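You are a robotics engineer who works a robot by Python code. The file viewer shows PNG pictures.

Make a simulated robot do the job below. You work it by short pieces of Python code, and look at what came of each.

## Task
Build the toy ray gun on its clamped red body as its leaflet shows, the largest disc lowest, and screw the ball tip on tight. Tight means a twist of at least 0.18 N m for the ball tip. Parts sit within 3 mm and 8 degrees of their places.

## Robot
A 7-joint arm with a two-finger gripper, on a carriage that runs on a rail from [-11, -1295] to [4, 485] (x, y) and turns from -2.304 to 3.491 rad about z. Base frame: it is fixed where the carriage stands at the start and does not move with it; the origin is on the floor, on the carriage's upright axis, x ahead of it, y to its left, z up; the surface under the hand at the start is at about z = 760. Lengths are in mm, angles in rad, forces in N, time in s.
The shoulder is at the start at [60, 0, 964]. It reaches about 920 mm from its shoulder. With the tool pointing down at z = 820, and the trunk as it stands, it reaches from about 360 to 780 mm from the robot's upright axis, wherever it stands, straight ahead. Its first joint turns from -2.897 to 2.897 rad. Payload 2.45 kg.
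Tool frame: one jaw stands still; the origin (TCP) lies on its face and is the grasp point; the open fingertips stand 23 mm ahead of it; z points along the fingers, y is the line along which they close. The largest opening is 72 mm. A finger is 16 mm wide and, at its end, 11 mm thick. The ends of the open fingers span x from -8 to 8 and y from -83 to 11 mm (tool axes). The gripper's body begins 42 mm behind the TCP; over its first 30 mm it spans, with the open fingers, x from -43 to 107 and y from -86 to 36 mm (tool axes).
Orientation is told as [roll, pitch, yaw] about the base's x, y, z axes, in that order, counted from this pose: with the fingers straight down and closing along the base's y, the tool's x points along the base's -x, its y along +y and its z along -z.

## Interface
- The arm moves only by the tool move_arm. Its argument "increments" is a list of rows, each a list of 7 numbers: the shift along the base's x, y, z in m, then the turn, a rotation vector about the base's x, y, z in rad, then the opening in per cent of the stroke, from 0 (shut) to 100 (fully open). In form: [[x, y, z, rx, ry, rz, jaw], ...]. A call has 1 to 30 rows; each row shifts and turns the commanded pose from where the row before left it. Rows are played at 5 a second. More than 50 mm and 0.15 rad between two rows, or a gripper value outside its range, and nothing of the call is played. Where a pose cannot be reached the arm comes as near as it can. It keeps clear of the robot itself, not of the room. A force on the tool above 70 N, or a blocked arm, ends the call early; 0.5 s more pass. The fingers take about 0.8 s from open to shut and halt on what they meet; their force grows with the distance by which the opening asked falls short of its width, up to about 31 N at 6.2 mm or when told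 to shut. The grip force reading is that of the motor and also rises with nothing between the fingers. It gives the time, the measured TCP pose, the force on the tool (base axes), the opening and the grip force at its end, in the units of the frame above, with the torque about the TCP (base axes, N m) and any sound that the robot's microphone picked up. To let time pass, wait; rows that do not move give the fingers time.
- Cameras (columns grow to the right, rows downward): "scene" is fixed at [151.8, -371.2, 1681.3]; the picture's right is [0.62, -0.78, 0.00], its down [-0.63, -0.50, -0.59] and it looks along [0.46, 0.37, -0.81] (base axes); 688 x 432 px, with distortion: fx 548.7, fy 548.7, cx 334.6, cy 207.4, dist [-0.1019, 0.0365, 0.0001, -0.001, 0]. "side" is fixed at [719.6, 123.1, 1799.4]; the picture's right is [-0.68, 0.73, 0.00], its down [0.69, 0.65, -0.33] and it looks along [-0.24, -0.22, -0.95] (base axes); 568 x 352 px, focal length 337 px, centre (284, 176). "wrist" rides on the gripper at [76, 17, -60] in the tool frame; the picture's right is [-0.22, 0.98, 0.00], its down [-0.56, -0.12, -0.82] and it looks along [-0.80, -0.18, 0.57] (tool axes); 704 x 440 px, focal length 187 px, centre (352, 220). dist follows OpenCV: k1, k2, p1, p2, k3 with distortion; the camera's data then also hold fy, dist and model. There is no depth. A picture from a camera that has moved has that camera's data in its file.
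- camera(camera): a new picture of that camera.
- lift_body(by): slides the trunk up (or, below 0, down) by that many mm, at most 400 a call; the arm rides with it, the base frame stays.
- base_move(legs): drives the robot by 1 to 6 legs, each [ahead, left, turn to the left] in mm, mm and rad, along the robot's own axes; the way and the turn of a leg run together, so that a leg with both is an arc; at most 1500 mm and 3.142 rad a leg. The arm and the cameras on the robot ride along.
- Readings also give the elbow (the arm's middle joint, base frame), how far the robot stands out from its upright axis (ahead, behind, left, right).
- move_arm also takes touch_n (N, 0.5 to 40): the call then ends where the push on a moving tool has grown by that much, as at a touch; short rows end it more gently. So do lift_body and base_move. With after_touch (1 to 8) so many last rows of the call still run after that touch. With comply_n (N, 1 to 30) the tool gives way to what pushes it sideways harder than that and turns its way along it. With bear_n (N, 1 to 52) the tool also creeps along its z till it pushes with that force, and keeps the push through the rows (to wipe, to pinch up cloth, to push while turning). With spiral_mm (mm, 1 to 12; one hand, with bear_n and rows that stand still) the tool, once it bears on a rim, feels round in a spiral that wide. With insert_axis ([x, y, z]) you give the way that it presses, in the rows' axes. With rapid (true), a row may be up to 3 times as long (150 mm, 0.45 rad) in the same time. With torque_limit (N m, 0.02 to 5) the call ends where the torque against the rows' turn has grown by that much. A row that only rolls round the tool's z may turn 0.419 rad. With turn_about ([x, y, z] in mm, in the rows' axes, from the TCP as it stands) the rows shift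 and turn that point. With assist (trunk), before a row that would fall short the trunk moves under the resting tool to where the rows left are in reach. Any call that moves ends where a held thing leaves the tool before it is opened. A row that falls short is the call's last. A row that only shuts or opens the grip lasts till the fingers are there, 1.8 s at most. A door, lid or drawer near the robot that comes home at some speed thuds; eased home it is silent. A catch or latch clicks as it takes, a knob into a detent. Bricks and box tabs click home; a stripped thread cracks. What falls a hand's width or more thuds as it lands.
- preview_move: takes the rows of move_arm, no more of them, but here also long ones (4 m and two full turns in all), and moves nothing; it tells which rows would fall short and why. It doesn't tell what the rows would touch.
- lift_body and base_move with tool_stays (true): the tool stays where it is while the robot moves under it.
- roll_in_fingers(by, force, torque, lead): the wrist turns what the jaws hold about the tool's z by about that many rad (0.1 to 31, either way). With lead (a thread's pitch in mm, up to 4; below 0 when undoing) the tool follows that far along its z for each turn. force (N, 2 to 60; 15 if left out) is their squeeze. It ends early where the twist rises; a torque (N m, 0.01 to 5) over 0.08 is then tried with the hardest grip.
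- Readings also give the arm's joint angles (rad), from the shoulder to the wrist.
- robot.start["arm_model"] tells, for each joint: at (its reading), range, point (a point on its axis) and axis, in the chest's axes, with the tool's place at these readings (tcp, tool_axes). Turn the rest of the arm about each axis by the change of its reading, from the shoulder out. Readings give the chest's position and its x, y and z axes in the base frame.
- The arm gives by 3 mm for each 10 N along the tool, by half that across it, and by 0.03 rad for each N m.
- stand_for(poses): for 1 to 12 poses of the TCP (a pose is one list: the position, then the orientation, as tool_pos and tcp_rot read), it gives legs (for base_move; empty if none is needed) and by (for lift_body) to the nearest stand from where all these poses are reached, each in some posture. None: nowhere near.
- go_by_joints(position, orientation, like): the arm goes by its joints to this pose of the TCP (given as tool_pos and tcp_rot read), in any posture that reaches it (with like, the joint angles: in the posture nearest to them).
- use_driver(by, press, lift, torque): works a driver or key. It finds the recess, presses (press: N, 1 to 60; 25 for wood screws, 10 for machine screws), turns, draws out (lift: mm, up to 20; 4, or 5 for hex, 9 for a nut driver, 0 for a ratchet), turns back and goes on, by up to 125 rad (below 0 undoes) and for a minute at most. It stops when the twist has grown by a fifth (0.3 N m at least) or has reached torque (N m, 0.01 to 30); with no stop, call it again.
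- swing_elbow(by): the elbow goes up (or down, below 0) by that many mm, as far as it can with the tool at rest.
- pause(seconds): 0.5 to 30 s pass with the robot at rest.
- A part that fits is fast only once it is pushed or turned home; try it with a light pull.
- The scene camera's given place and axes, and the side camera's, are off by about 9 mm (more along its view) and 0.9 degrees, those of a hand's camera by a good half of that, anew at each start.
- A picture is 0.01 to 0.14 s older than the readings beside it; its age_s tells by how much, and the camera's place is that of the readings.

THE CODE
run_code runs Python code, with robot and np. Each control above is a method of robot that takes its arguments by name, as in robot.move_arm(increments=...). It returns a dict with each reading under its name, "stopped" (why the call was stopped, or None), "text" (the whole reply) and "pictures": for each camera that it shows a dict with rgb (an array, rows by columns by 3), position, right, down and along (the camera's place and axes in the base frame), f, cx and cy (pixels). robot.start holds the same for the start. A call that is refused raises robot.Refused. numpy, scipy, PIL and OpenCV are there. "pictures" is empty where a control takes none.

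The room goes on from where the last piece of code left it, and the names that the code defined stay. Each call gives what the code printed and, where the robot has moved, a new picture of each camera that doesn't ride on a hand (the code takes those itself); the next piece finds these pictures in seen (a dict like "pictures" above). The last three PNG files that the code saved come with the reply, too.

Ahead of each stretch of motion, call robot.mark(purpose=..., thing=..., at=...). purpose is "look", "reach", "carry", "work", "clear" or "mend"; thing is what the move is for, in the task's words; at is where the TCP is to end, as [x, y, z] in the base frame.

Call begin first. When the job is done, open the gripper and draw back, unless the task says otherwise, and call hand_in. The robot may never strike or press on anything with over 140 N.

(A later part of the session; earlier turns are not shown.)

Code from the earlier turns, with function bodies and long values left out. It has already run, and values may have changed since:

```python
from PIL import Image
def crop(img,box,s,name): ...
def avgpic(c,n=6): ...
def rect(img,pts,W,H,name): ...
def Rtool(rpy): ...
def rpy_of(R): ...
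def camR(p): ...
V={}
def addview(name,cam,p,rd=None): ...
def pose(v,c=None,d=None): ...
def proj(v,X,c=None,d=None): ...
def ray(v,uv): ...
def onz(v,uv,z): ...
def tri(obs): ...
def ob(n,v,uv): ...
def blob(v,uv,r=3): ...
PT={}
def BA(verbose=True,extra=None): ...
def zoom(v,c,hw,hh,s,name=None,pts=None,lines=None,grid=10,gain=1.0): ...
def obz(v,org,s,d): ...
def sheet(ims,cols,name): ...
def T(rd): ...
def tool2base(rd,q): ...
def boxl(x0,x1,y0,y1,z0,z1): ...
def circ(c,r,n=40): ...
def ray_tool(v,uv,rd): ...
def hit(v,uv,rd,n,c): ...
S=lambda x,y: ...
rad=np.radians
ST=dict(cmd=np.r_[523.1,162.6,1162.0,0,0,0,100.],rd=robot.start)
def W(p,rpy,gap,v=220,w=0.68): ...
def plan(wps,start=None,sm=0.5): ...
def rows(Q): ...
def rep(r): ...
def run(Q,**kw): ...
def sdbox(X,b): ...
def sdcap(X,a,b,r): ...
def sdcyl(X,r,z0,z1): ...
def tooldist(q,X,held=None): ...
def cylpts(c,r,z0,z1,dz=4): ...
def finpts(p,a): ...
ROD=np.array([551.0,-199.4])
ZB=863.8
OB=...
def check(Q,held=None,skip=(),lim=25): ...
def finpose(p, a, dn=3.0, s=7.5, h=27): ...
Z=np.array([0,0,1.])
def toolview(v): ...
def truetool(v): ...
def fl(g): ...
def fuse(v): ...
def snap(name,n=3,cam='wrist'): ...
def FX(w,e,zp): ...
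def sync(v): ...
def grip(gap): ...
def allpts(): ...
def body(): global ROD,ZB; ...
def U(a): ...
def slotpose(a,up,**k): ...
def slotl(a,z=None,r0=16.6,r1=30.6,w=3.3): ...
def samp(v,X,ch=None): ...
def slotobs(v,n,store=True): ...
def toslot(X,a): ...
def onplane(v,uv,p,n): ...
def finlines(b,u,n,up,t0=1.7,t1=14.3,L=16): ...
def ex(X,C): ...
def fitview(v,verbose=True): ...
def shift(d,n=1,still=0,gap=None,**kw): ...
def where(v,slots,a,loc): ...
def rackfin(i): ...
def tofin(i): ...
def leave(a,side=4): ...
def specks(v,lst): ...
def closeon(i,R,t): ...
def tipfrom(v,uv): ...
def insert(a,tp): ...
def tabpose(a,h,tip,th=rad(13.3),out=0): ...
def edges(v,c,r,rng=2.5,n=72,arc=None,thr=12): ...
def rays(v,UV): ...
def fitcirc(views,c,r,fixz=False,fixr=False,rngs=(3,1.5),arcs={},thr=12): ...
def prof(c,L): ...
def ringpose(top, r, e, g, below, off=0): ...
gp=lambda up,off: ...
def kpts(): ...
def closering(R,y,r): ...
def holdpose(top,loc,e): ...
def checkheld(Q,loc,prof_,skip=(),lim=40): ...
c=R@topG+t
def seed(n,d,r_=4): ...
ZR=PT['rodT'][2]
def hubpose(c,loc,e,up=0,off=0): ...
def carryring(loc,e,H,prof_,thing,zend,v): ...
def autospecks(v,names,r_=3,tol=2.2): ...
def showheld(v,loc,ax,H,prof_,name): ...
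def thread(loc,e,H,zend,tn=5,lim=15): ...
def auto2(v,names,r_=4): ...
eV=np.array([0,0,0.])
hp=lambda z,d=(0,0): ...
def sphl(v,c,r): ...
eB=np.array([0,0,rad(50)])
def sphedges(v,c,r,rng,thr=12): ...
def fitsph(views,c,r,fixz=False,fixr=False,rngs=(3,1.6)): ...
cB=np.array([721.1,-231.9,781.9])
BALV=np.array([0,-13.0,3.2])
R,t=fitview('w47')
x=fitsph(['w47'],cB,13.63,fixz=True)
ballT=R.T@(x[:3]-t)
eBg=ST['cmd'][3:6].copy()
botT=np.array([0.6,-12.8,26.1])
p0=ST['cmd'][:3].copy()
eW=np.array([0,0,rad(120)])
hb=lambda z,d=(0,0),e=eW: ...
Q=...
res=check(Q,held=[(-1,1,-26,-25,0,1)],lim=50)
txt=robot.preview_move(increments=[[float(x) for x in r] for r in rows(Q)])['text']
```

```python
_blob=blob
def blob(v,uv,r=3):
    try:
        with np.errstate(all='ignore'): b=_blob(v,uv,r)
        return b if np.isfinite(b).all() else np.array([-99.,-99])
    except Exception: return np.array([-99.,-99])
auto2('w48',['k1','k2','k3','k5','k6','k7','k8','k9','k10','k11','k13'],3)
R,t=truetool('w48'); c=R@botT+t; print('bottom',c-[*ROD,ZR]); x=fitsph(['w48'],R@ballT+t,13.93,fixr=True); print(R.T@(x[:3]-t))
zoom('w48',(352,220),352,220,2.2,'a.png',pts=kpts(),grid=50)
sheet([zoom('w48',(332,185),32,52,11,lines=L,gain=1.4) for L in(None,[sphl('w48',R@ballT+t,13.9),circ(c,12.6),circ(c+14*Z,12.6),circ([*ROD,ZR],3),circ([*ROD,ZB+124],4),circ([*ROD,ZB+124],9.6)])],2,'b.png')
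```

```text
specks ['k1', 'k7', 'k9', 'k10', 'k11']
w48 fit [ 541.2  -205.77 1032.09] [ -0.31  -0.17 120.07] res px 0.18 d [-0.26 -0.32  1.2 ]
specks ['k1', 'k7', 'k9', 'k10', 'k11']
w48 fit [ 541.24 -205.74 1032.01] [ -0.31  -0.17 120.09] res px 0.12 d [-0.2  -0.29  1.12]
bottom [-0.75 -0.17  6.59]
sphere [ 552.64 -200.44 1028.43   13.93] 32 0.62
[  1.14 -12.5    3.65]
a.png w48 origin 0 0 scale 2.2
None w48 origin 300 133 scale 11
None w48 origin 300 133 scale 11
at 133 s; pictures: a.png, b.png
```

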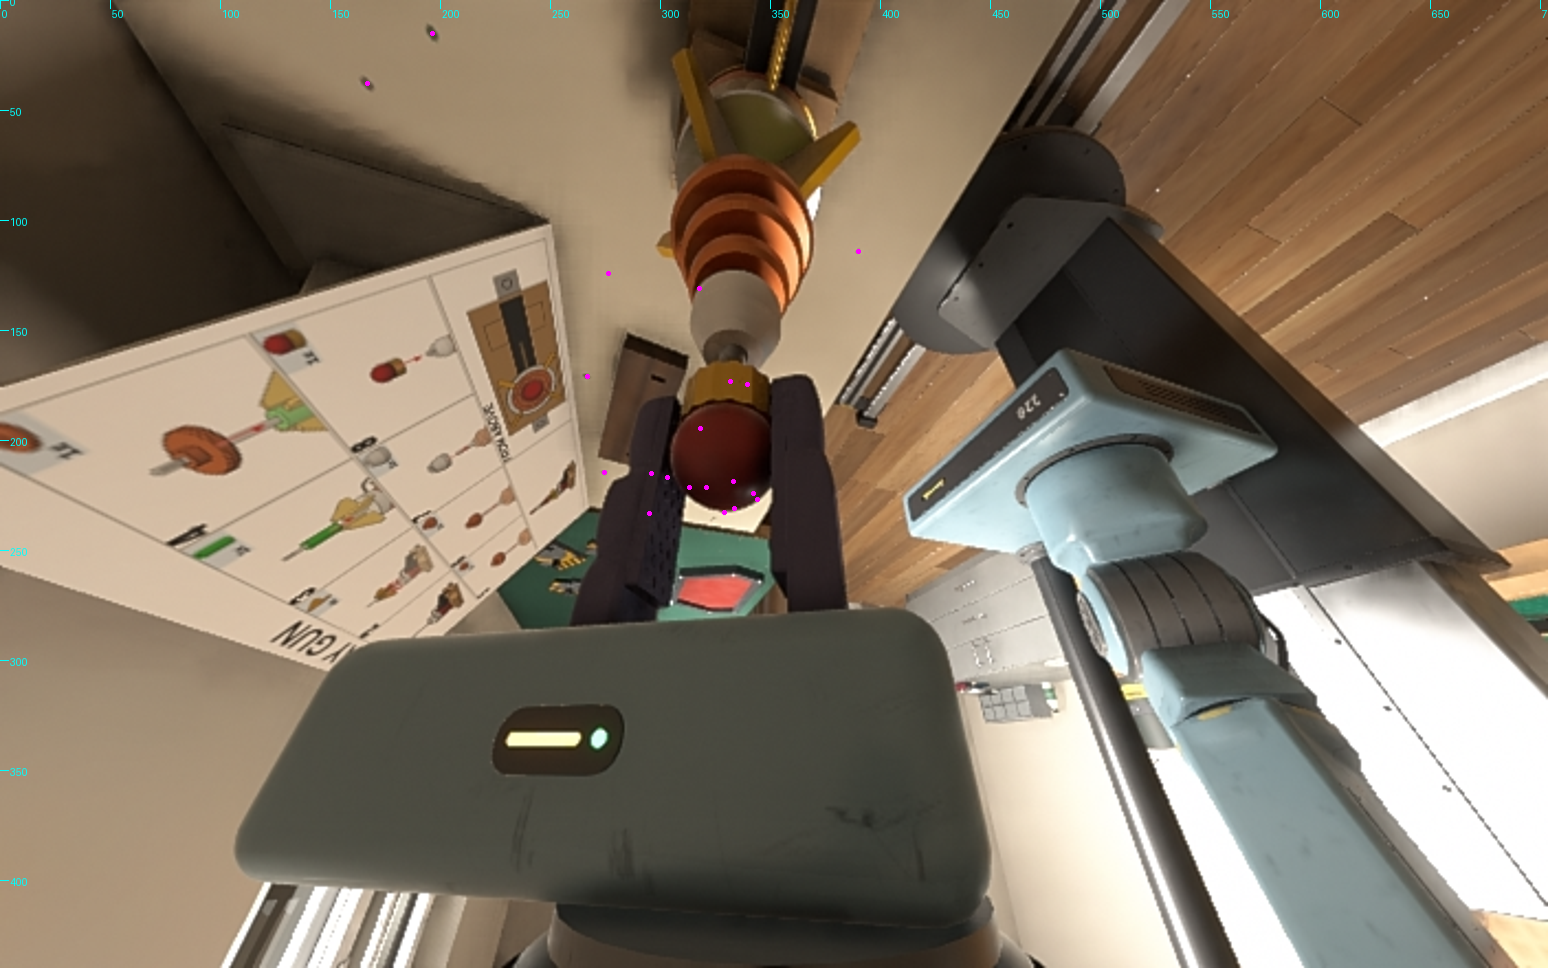

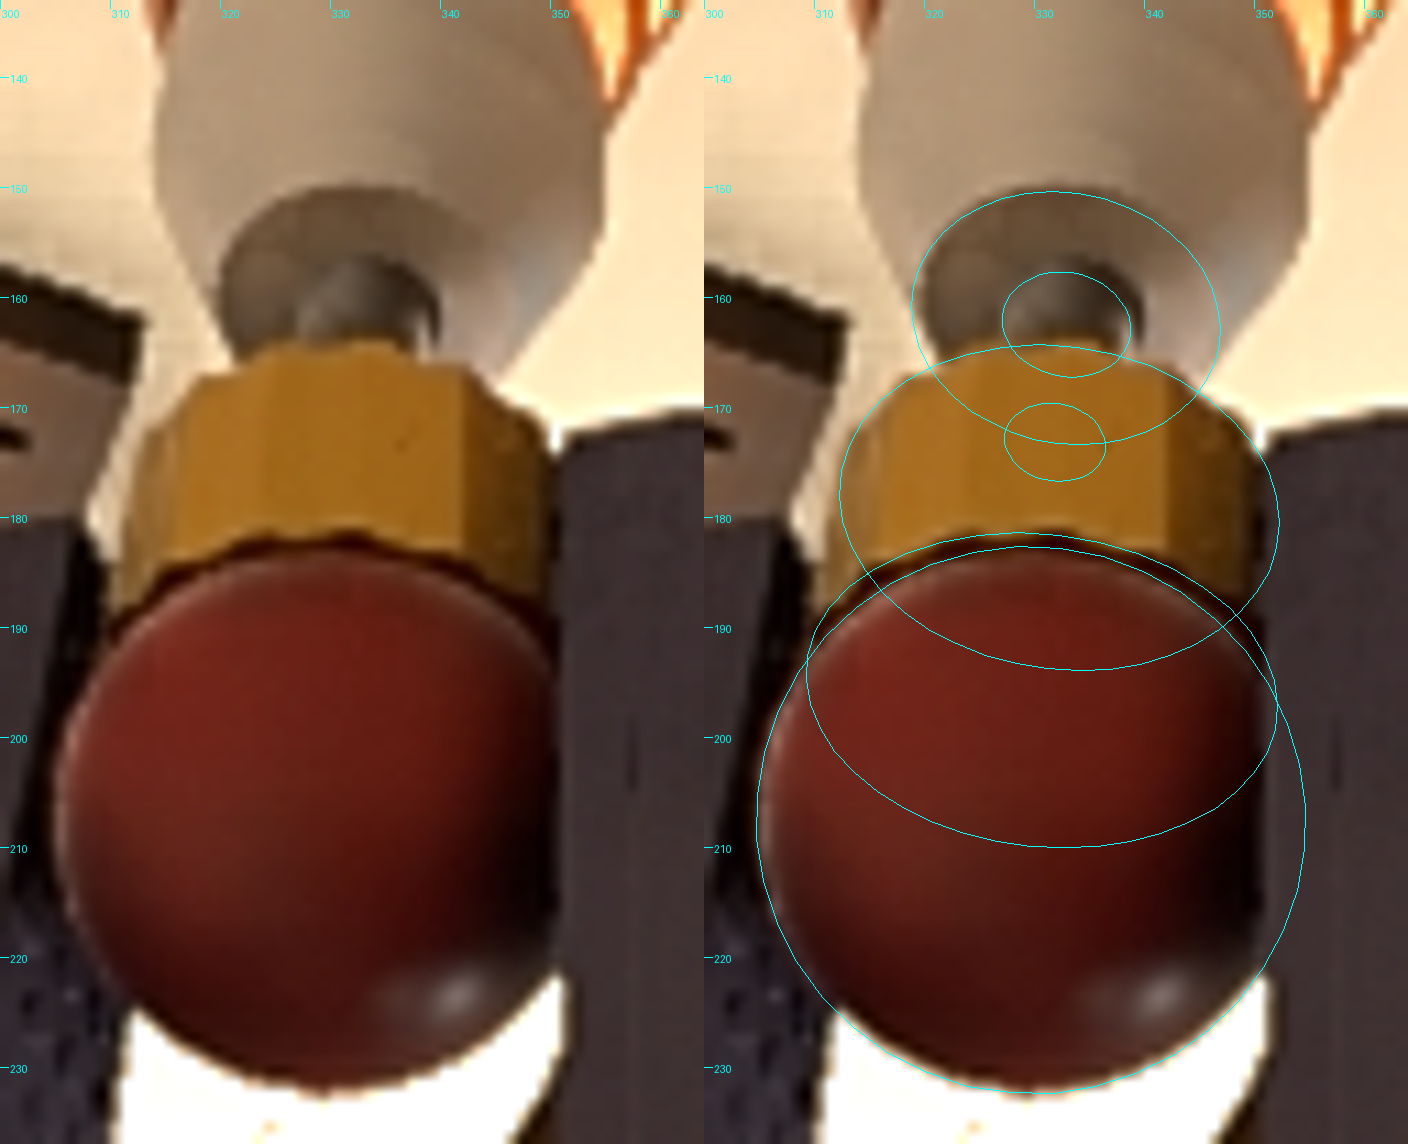

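```python
Q=plan([W(*hb(ZR+2.5,(-.15,-.3)),0,v=12),W(*hb(ZR-10,(-.15,-.3)),0,v=10)],sm=.15)
r=run(Q,touch_n=4); snap('w49'); BS=['k1','k7','k9','k10','k11']; auto2('w49',BS,3)
def showball(v,name='b.png'):
    R,t=truetool(v); c=R@botT+t; print('bottom rel rod top',c-[*ROD,ZR]); x=fitsph([v],R@ballT+t,13.93,fixr=True); print('ball in tool',R.T@(x[:3]-t))
    sheet([zoom(v,(332,185),32,52,11,lines=L,gain=1.4) for L in(None,[sphl(v,R@ballT+t,13.9),circ(c,12.6),circ(c+14*Z,12.6),circ([*ROD,ZB+124],9.6),circ([*ROD,ZB+102],15)])],2,name)
showball('w49')
```

```text
t 134.6 pos [543.1, -206.3, 1020.2] rot [0.006, 0.0, 2.094] F [0.5, -0.5, -0.2] M [0.01, 0.03, 0.0] gap 25.6 30.9 stop: stopped in row 8: the force on the tool changed by as much as was asked; the commanded pose now lies on the row's line, as far along as the tool got
   joint angles: [0.747, 0.51, 0.513, 1.557, -0.653, 1.358, -2.653] | joints allow a turn about the tool's z of: [6.283, -0.524] | stopped in row 8: the force on the tool changed by as much as was asked; the commanded pose now lies on the row's line, as far along as the tool got
   cmd [ 543.1  -206.3  1020.2     0.01    0.      2.09    0.  ] meas-cmd [0. 0. 0.] [0. 0. 0.]
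specks ['k1', 'k7', 'k9', 'k10', 'k11']
w49 fit [ 542.55 -205.55 1020.33] [  0.36  -0.03 119.97] res px 0.18 d [-0.19  0.05 -0.15]
specks ['k1', 'k7', 'k9', 'k10', 'k11']
w49 fit [ 542.55 -205.55 1020.33] [  0.36  -0.03 119.97] res px 0.18 d [-0.19  0.05 -0.15]
bottom rel rod top [ 0.35 -0.22 -5.24]
sphere [ 553.97 -200.08 1016.35   13.93] 33 0.76
ball in tool [  0.96 -12.65   3.9 ]
None w49 origin 300 133 scale 11
None w49 origin 300 133 scale 11
at 135 s; pictures: scene, side, b.png
```

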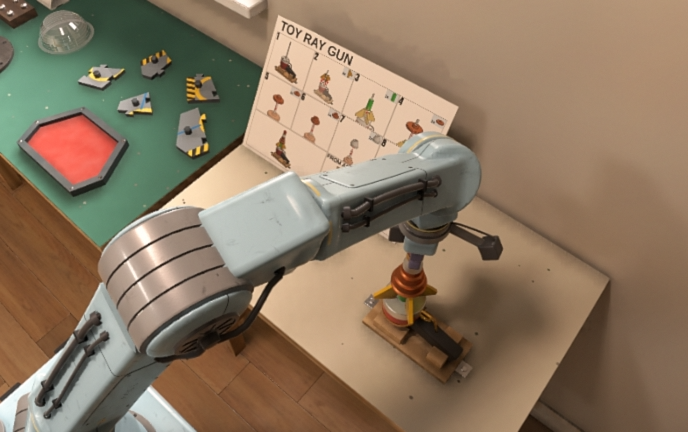

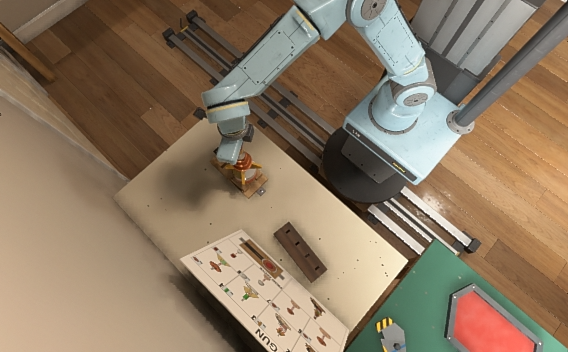

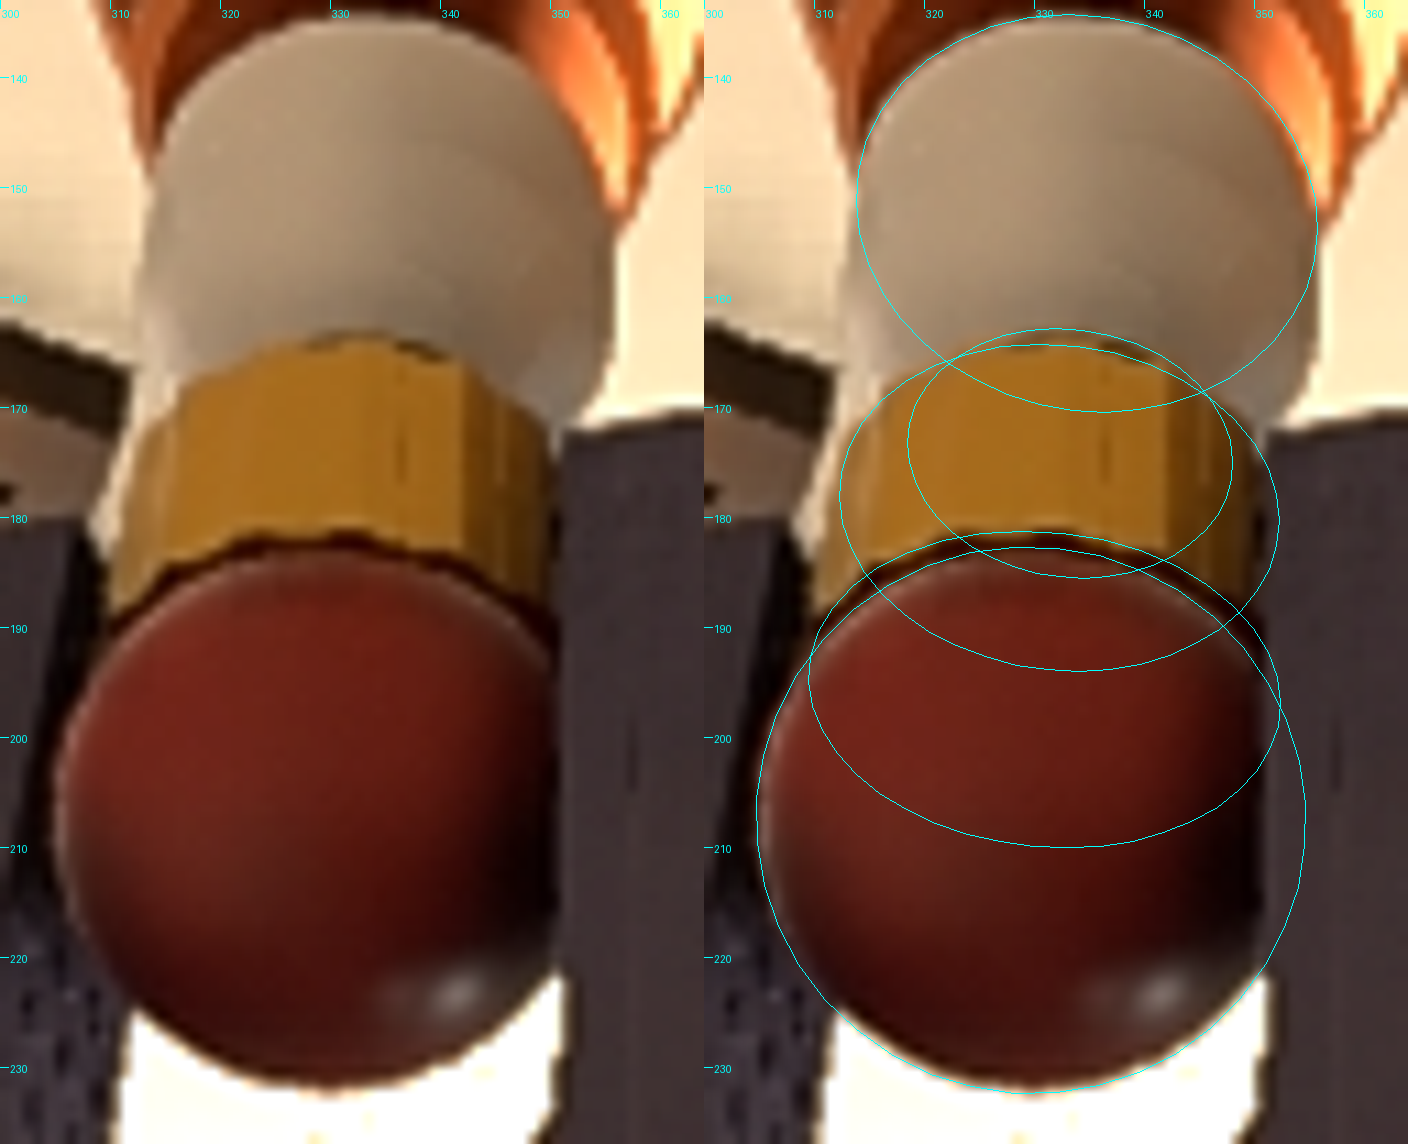

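```python
AXT=np.array([0.75,-12.7,0])
def turn(steps,gap,dz=0,axis=None,**kw):
    q=ST['cmd'].copy(); off=Rtool(q[3:6])@(AXT if axis is None else axis); tot=sum(steps)
    inc=[[0.,0.,float(dz/1000*s/tot),0.,0.,float(s),float(gap/.72)] for s in steps]
    r=robot.move_arm(increments=inc,turn_about=[float(x) for x in off],**kw); ST['rd']=r
    e=np.array(r['tcp_rot']); e[2]+=2*np.pi*np.round((q[5]+tot*(0.5 if r['stopped'] else 1)-e[2])/2/np.pi)
    ST['cmd']=np.r_[r['tool_pos'],e,gap/.72]; rep(r); return r
steps=[-.1,-.2]+[-.28]*15+[-.15,-.06]
print(sum(steps),robot.preview_move(increments=[[0.,0.,0.,0.,0.,s,0.] for s in steps])['text'])
robot.mark(purpose='work',thing='ball tip',at=[float(x) for x in hb(ZB+124,e=eV)[0]])
try: r=turn(steps,0,dz=-0.9,bear_n=4,torque_limit=0.2)
except robot.Refused as ex_: print('refused',ex_)
else:
    snap('w50'); ALLK=[n for n in PT if n[0]=='k']; auto2('w50',['k6','k7','k8','k9','k10','k11','k12','k13','k14','k15','k20','k21'],3); showball('w50')
    zoom('w50',(352,220),352,220,2.2,'a.png',pts=kpts(),grid=50)
```

```text
-4.710000000000001 every row is in reach
refused row 2 steps farther than a row can; nothing moved
at 135 s; pictures: scene, side
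```

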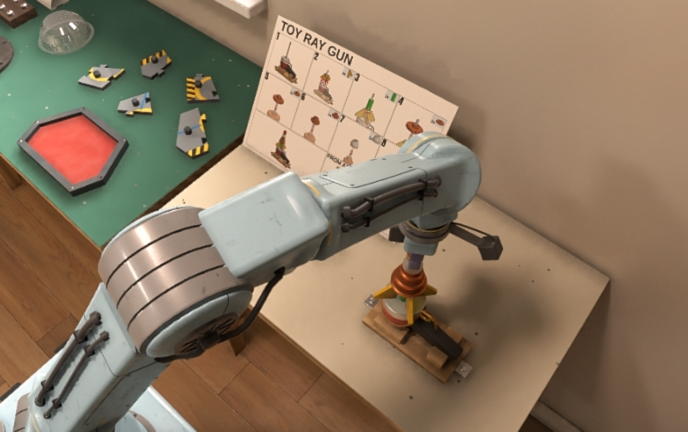

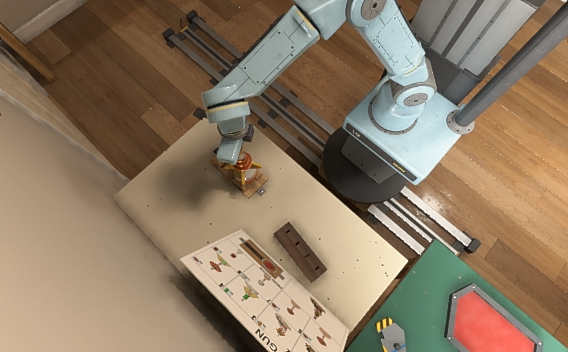

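```python
steps=[-.08]+[-.148]*28+[-.08]
r=turn(steps,0,dz=-0.8,bear_n=4,torque_limit=0.2)
snap('w50'); TS=['k6','k7','k8','k9','k10','k11','k12','k13','k14','k15','k20','k21']; auto2('w50',TS,3); showball('w50')
zoom('w50',(352,220),352,220,2.2,'a.png',pts=kpts(),grid=50);
```

```text
t 141.1 pos [563.6, -208.1, 1017.7] rot [0.007, -0.001, -2.208] F [-0.9, -0.1, 5.6] M [0.05, 0.05, 0.08] gap 25.6 31.2 stop: None
   joint angles: [0.08, 0.553, -0.482, 1.48, -0.127, 1.381, 1.211] | joints allow a turn about the tool's z of: [3.316, -4.712]
   cmd [ 563.6  -208.1  1017.7     0.01   -0.     -2.21    0.  ] meas-cmd [0. 0. 0.] [0. 0. 0.]
specks ['k9', 'k12', 'k15']
w50 fit [ 563.79 -207.51 1019.13] [   0.25   -0.08 -126.36] res px 0.15 d [-0.07  0.21  0.57]
specks ['k9', 'k12', 'k15']
w50 fit [ 563.79 -207.51 1019.13] [   0.25   -0.08 -126.36] res px 0.15 d [-0.07  0.21  0.57]
bottom rel rod top [ 0.46 -0.   -6.42]
sphere [ 553.98 -199.36 1014.97   13.93] 32 0.78
ball in tool [  0.74 -12.75   4.11]
None w50 origin 300 133 scale 11
None w50 origin 300 133 scale 11
a.png w50 origin 0 0 scale 2.2
at 141 s; pictures: scene, side, b.png, a.png
```

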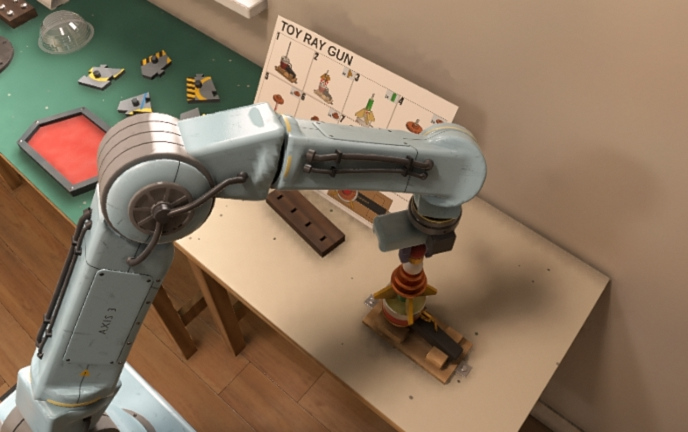

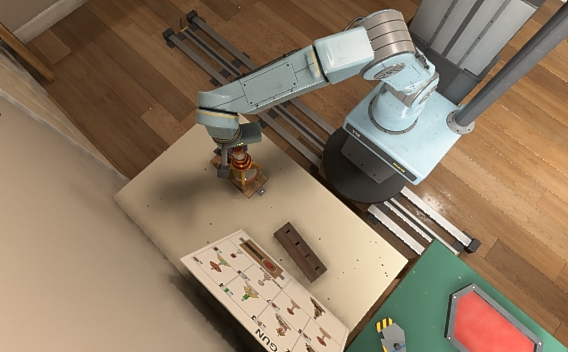

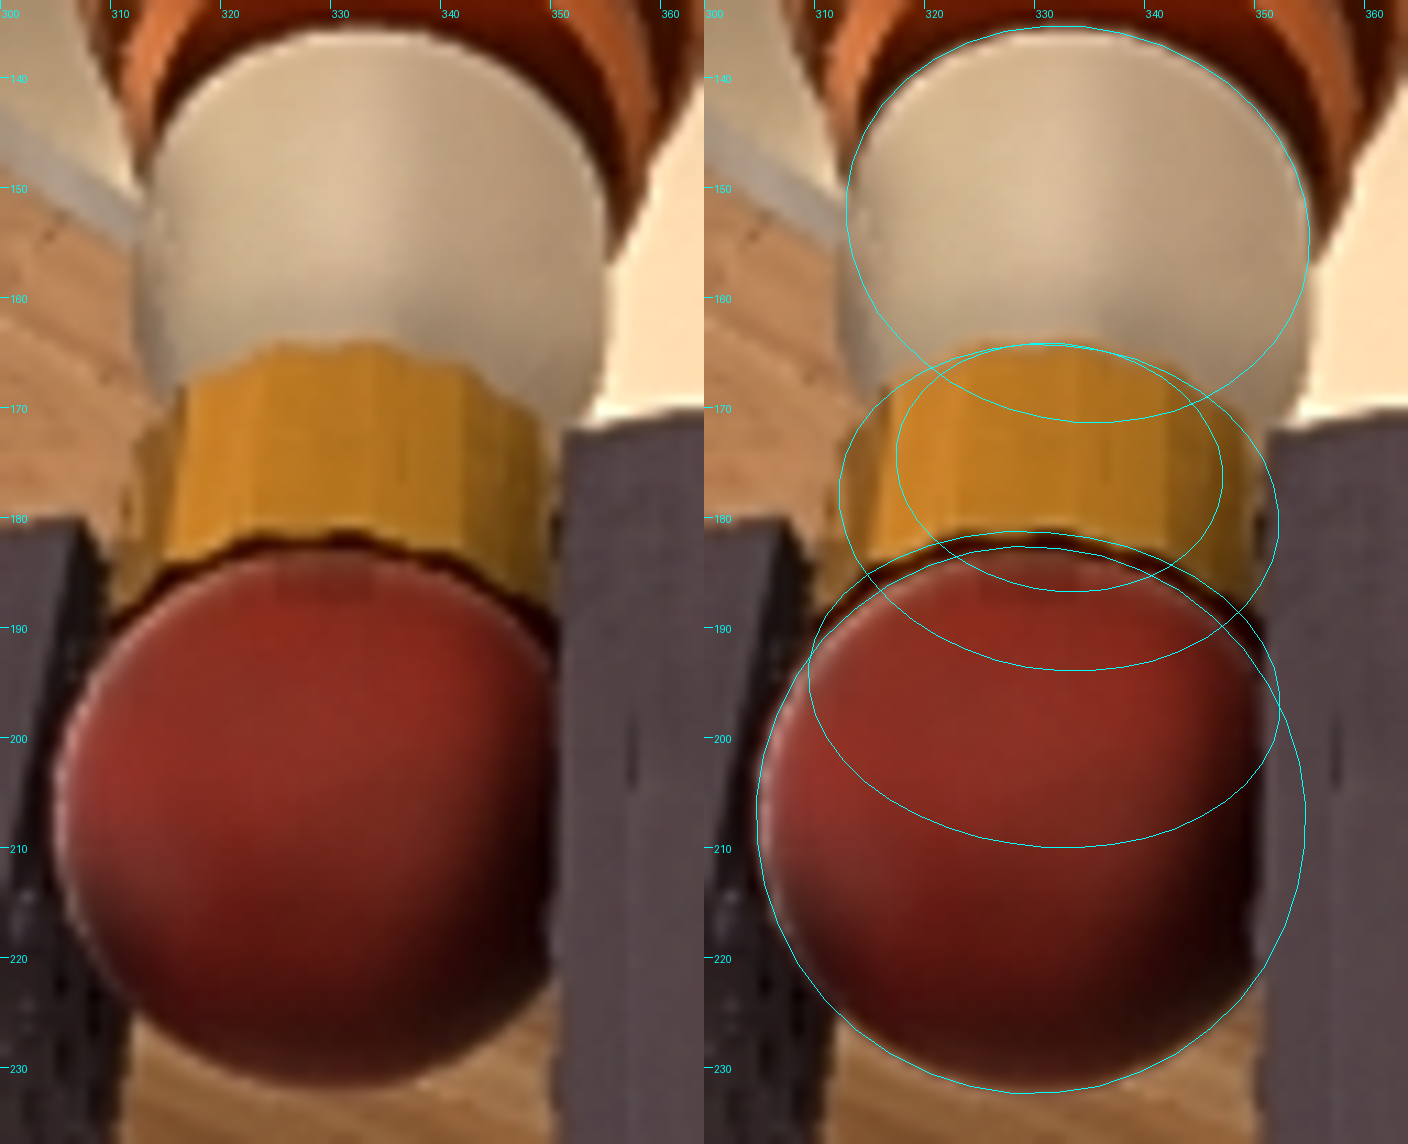

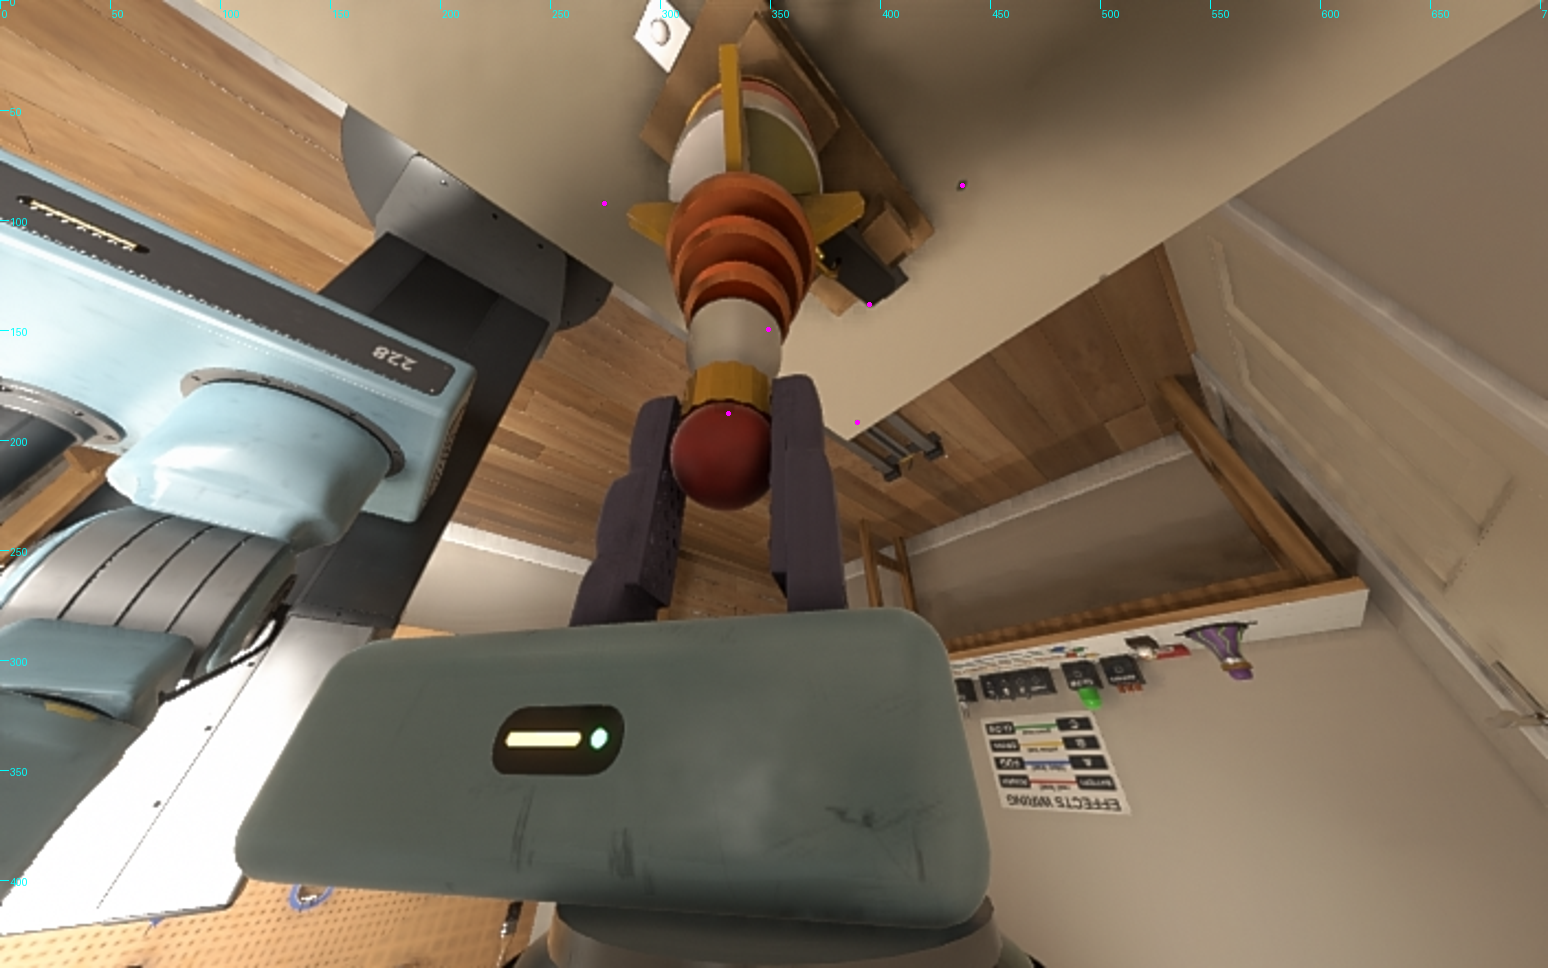

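```python
CEN=ROD+[0.2,-0.1]
def ring(yaw,z,gap,off=0):
    e=np.array([0,0,yaw]); return np.r_[np.r_[CEN,z]-Rtool(e)@np.array([0.5,-12.7-off,0]),e,gap/.72]
def ease(a,b,step,ramp=2):
    n=int(np.ceil(abs(b-a)/step))+ramp; w=np.minimum(1,np.minimum(np.arange(1,n+1),np.arange(n,0,-1))/(ramp+1)); return a+(b-a)*np.cumsum(w)/w.sum()
def windback(to,lift=0):
    q=ST['cmd'].copy(); qa=q.copy(); qa[2]-=ST['rd']['force'][2]*.43; qo=q.copy(); qo[6]=36/.72
    pre=[qa,q,qo] if abs(qa[2]-q[2])>.8 else [q,qo]
    ys=ease(q[5],to,0.36); offs=np.minimum(4,np.minimum(np.arange(1,len(ys)+1)*2.2,np.arange(len(ys)-1,-1,-1)*1.5+.4))
    Q=np.array(pre+[ring(y,q[2]+lift*(i+1)/len(ys),36,o) for i,(y,o) in enumerate(zip(ys,offs))]); f=Q[-1].copy(); f[6]=0
    r=run(np.vstack([Q,f]),rapid=True); assert not r['stopped']; return r
def stroke(to,step,lead=1.4,tl=0.2):
    q=ST['cmd'].copy(); ys=ease(q[5],to,step)
    Q=np.array([q]+[ring(y,q[2]-lead*(q[5]-y)/2/np.pi,0) for y in ys]); assert len(Q)<=31
    r=run(Q,torque_limit=tl,**({'rapid':True} if step>.149 else {}))
    if r['stopped']: ST['cmd'][5]=r['tcp_rot'][2]
    return r
windback(rad(120)); r=stroke(rad(-150),0.25)
snap('w51'); auto2('w51',TS,3); showball('w51')
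```

```text
t 145.2 pos [543.2, -205.7, 1020.2] rot [-0.001, 0.0, 2.096] F [0.6, 1.2, 1.0] M [-0.06, 0.02, -0.01] gap 25.6 30.5 stop: None
   joint angles: [0.724, 0.503, 0.473, 1.559, -0.623, 1.344, -2.674] | joints allow a turn about the tool's z of: [6.283, -0.524]
   cmd [ 542.05 -205.75 1019.13    0.      0.      2.09    0.  ] meas-cmd [1.15 0.05 1.07] [-0.06  0.    0.09]
t 149.8 pos [560.4, -210.1, 1020.0] rot [0.0, 0.006, -2.623] F [4.7, -1.3, 3.2] M [0.02, 0.06, -0.03] gap 25.6 30.6 stop: None
   joint angles: [0.019, 0.571, -0.597, 1.489, -0.059, 1.4, 1.555] | joints allow a turn about the tool's z of: [2.967, -5.236]
   cmd [ 559.57 -210.88 1018.08    0.      0.     -2.62    0.  ] meas-cmd [0.83 0.78 1.92] [ 0.    0.34 -0.29]
specks ['k12', 'k13', 'k15']
w51 fit [ 561.19 -210.5  1018.57] [  -0.06    0.33 -149.91] res px 0.43 d [ 0.28  0.09 -0.64]
specks ['k12', 'k13', 'k15']
w51 fit [ 561.42 -210.37 1018.82] [  -0.06    0.34 -149.91] res px 0.39 d [ 0.51  0.21 -0.38]
bottom rel rod top [ 2.19  0.64 -6.65]
sphere [ 556.31 -199.25 1014.94   13.93] 33 0.64
ball in tool [  1.13 -12.18   3.9 ]
None w51 origin 300 133 scale 11
None w51 origin 300 133 scale 11
at 150 s; pictures: scene, side, b.png
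```

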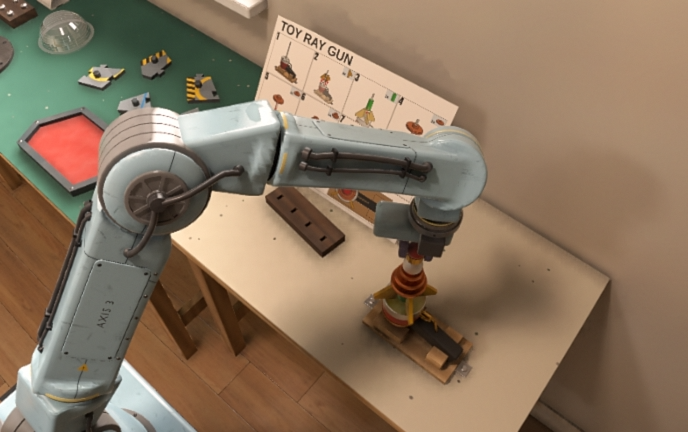

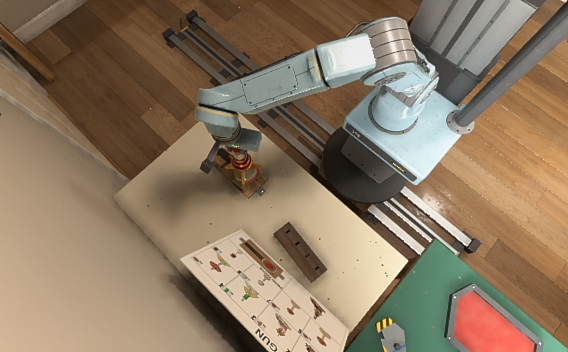

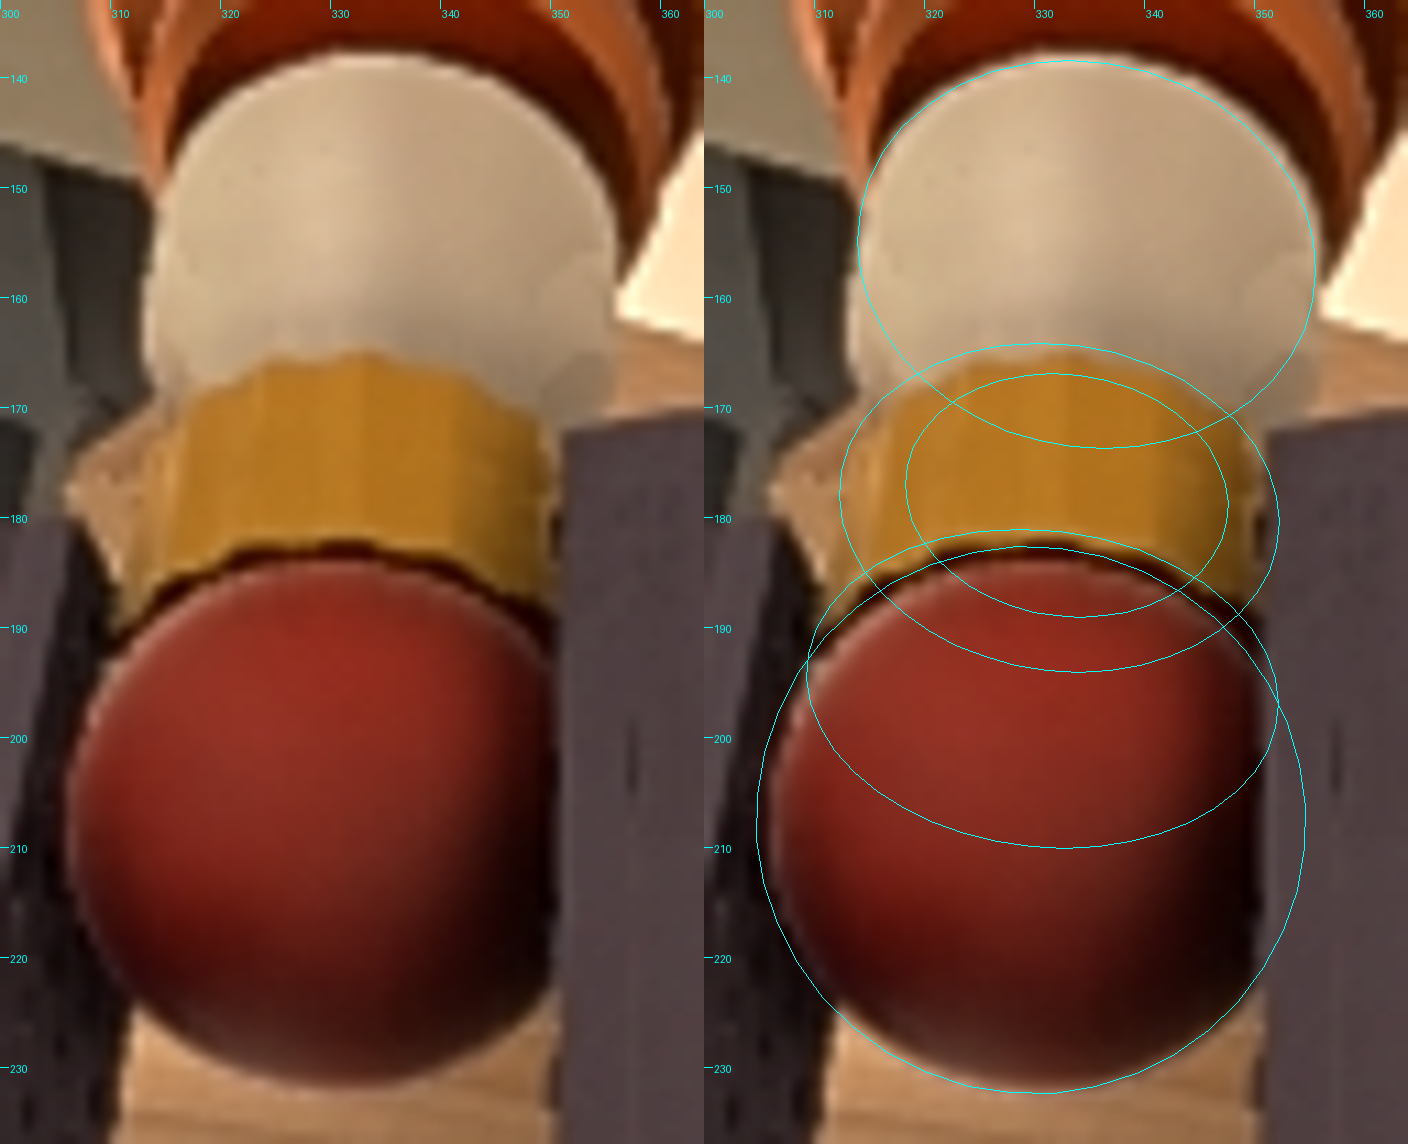

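```python
ST['cmd']=ring(rad(-150),1018.08,0)
def windback(to,lift=0):
    q=ST['cmd'].copy(); qo=q.copy(); qo[6]=36/.72
    ys=ease(q[5],to,0.36); offs=np.minimum(4,np.minimum(np.arange(1,len(ys)+1)*2.2,np.arange(len(ys)-1,-1,-1)*1.5+.4))
    Q=np.array([q,qo]+[ring(y,q[2]+lift*(i+1)/len(ys),36,o) for i,(y,o) in enumerate(zip(ys,offs))]); f=Q[-1].copy(); f[6]=0
    r=run(np.vstack([Q,f]),rapid=True); assert not r['stopped']; return r
def vedge(v,u0,u1,v0,v1):
    im=V[v]['p']['rgb'].astype(float)[v0:v1,u0:u1].mean(1); g=np.linalg.norm(np.diff(im,axis=0),axis=1); i=g.argmax(); j=np.arange(max(0,i-2),min(len(g),i+3)); w=np.clip(g[j]-.15*g[i],0,None)
    return v0+1+(w@j)/w.sum()
def gapest(v):
    a=vedge(v,330,337,130,146); b=vedge(v,326,336,158,172)
    tv='t'+v[1:]; top=lambda z,r_: proj(tv,circ([0.5,-12.7,z],r_,360))[:,1].min()
    zs=np.arange(15,65,.25); za=np.interp(-a,[-top(z,15) for z in zs],zs); zb=np.interp(-b,[-top(z,12.5) for z in zs],zs)
    print(v,'edges %.2f %.2f'%(a,b),'collar bottom at tool z %.2f'%zb,'gap to cone %.2f'%(za-22-zb)); return za-22-zb
for v in('w49','w50','w51'): gapest(v)
for v in('w52','w53'):
    windback(rad(120)); r=stroke(rad(-150),0.25,lead=1.25,tl=0.18); snap(v); g_=gapest(v)
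    if r['stopped'] or g_<1.7: break
sheet([zoom(u,(332,185),32,52,11,gain=1.3) for u in('w51',v)],2,'b.png')
```

```text
w49 edges 134.46 163.73 collar bottom at tool z 26.82 gap to cone 4.14
w50 edges 135.71 164.30 collar bottom at tool z 26.31 gap to cone 3.22
w51 edges 137.88 165.51 collar bottom at tool z 25.24 gap to cone 1.84
t 154.5 pos [541.7, -204.8, 1018.0] rot [0.0, 0.003, 2.094] F [0.7, 1.1, 0.5] M [0.02, 0.01, -0.04] gap 25.6 30.5 stop: None
   joint angles: [0.723, 0.501, 0.471, 1.567, -0.62, 1.333, -2.665] | joints allow a turn about the tool's z of: [6.283, -0.524]
   cmd [ 542.05 -205.75 1018.08    0.      0.      2.09    0.  ] meas-cmd [-0.35  0.95 -0.08] [ 0.    0.17 -0.02]
t 159.5 pos [559.6, -211.4, 1017.6] rot [0.0, 0.0, -2.622] F [-0.5, -1.4, 0.5] M [-0.01, -0.02, 0.01] gap 25.6 30.7 stop: None
   joint angles: [0.021, 0.571, -0.593, 1.492, -0.063, 1.396, 1.555] | joints allow a turn about the tool's z of: [2.967, -5.236]
   cmd [ 559.57 -210.88 1017.14    0.      0.     -2.62    0.  ] meas-cmd [ 0.03 -0.52  0.46] [ 0.    0.   -0.23]
w52 edges 137.33 164.41 collar bottom at tool z 26.21 gap to cone 1.47
None w51 origin 300 133 scale 11
None w52 origin 300 133 scale 11
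at 160 s; pictures: scene, side, b.png
```

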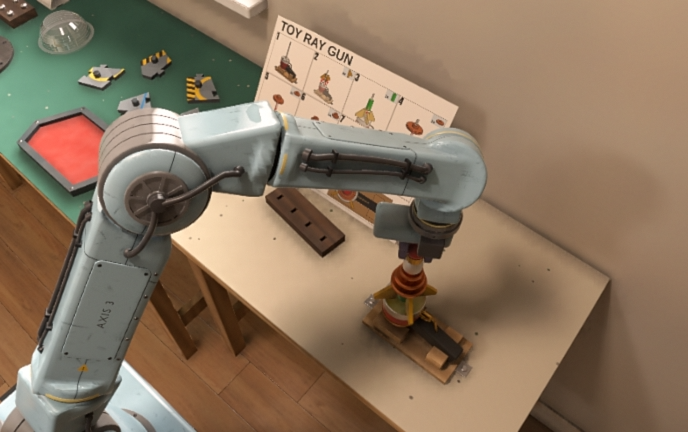

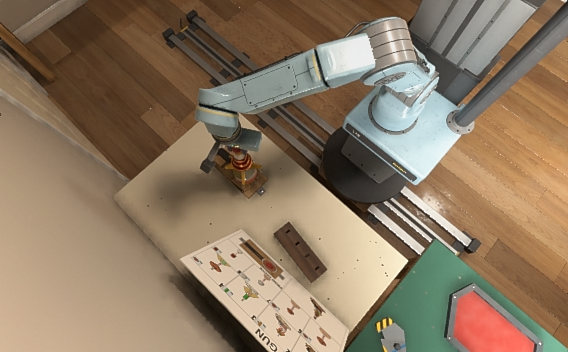

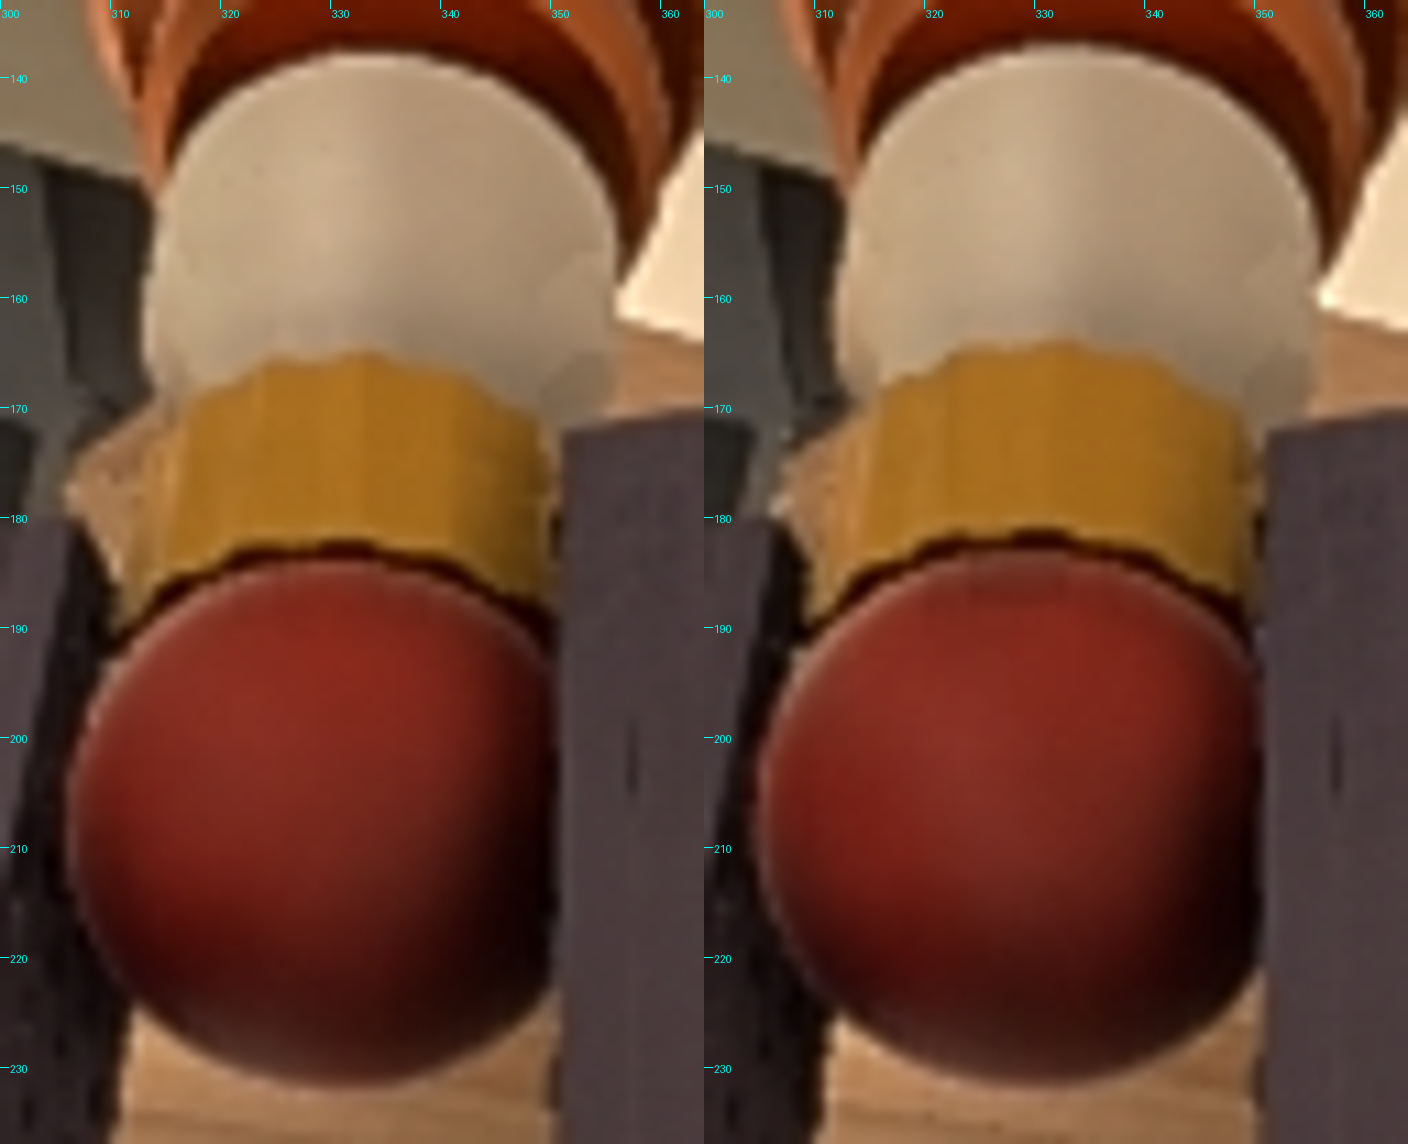

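```python
robot.mark(purpose='work',thing='ball tip',at=[553.45,-199.53,1015.0])
windback(rad(120))
r=stroke(rad(-112),0.148,lead=1.25,tl=0.14)
snap('w53'); gapest('w53')
im=zoom('w53',(335,150),60,45,8,'z53.png') if False else None
```

```text
t 163.9 pos [541.7, -207.4, 1018.8] rot [0.003, 0.002, 2.097] F [1.9, 1.2, 0.2] M [0.01, -0.06, 0.0] gap 25.6 31.1 stop: None
   joint angles: [0.721, 0.503, 0.469, 1.564, -0.623, 1.339, -2.669] | joints allow a turn about the tool's z of: [6.283, -0.524]
   cmd [ 542.05 -205.75 1017.14    0.      0.      2.09    0.  ] meas-cmd [-0.35 -1.65  1.66] [0.17 0.11 0.15]
t 170.2 pos [564.7, -204.4, 1018.1] rot [0.004, 0.001, -1.956] F [1.4, 1.7, 0.0] M [0.02, 0.02, 0.02] gap 25.6 31.3 stop: None
   joint angles: [0.112, 0.545, -0.422, 1.482, -0.154, 1.374, 0.991] | joints allow a turn about the tool's z of: [3.665, -4.538]
   cmd [ 565.24 -204.85 1016.34    0.      0.     -1.95    0.  ] meas-cmd [-0.54  0.45  1.76] [ 0.23  0.06 -0.07]
w53 edges 137.75 163.73 collar bottom at tool z 26.82 gap to cone 0.39
at 170 s; pictures: scene, side
```

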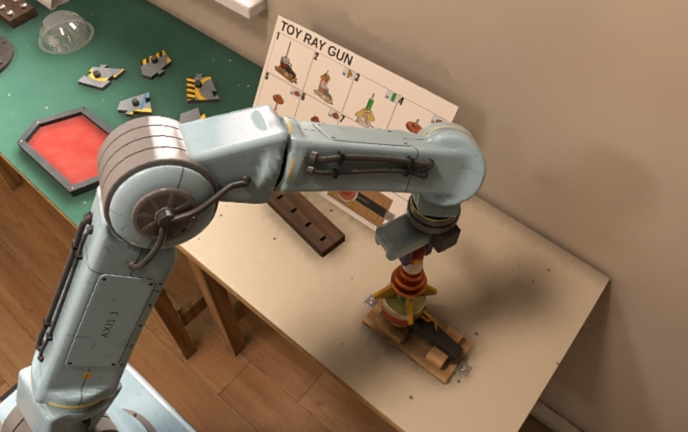

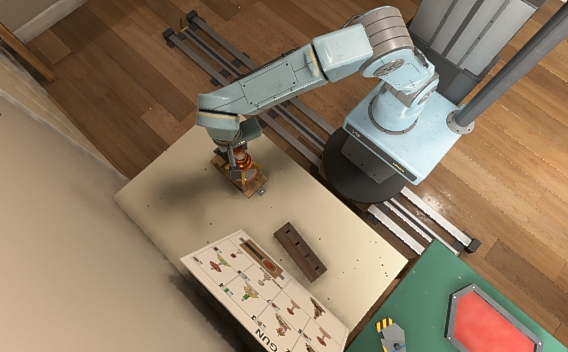

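```python
q=ST['cmd'].copy(); ys=ease(q[5],rad(-300),0.14)
Q=np.array([q]+[ring(y,q[2]-1.25*(q[5]-y)/2/np.pi,0) for y in ys]); print(len(Q))
check(Q)
print([ (k if isinstance(OB,dict) else k[0]) for k in OB])
pv=robot.preview_move(increments=[[float(x) for x in r] for r in rows(Q)][:30]); print(pv['text'])
Image.fromarray(V['w53']['p']['rgb']).resize((1408,880),Image.BICUBIC).save('w53.png')
zoom('w53',(335,160),60,45,10,'z53.png',gain=1.3)
```

```text
27
rows 26 max step 0.0017 0.137 clear {'rod': (-4.0, 'mov', 25), 'stack': (4.0, 'mov', 25)}
['rod', 'body', 'leaf', 'pD', 'pA', 'pC', 'pB', 'stack', 'rack']
every row is in reach
z53.png w53 origin 275 115 scale 10
at 170 s; pictures: scene, side, w53.png, z53.png
```

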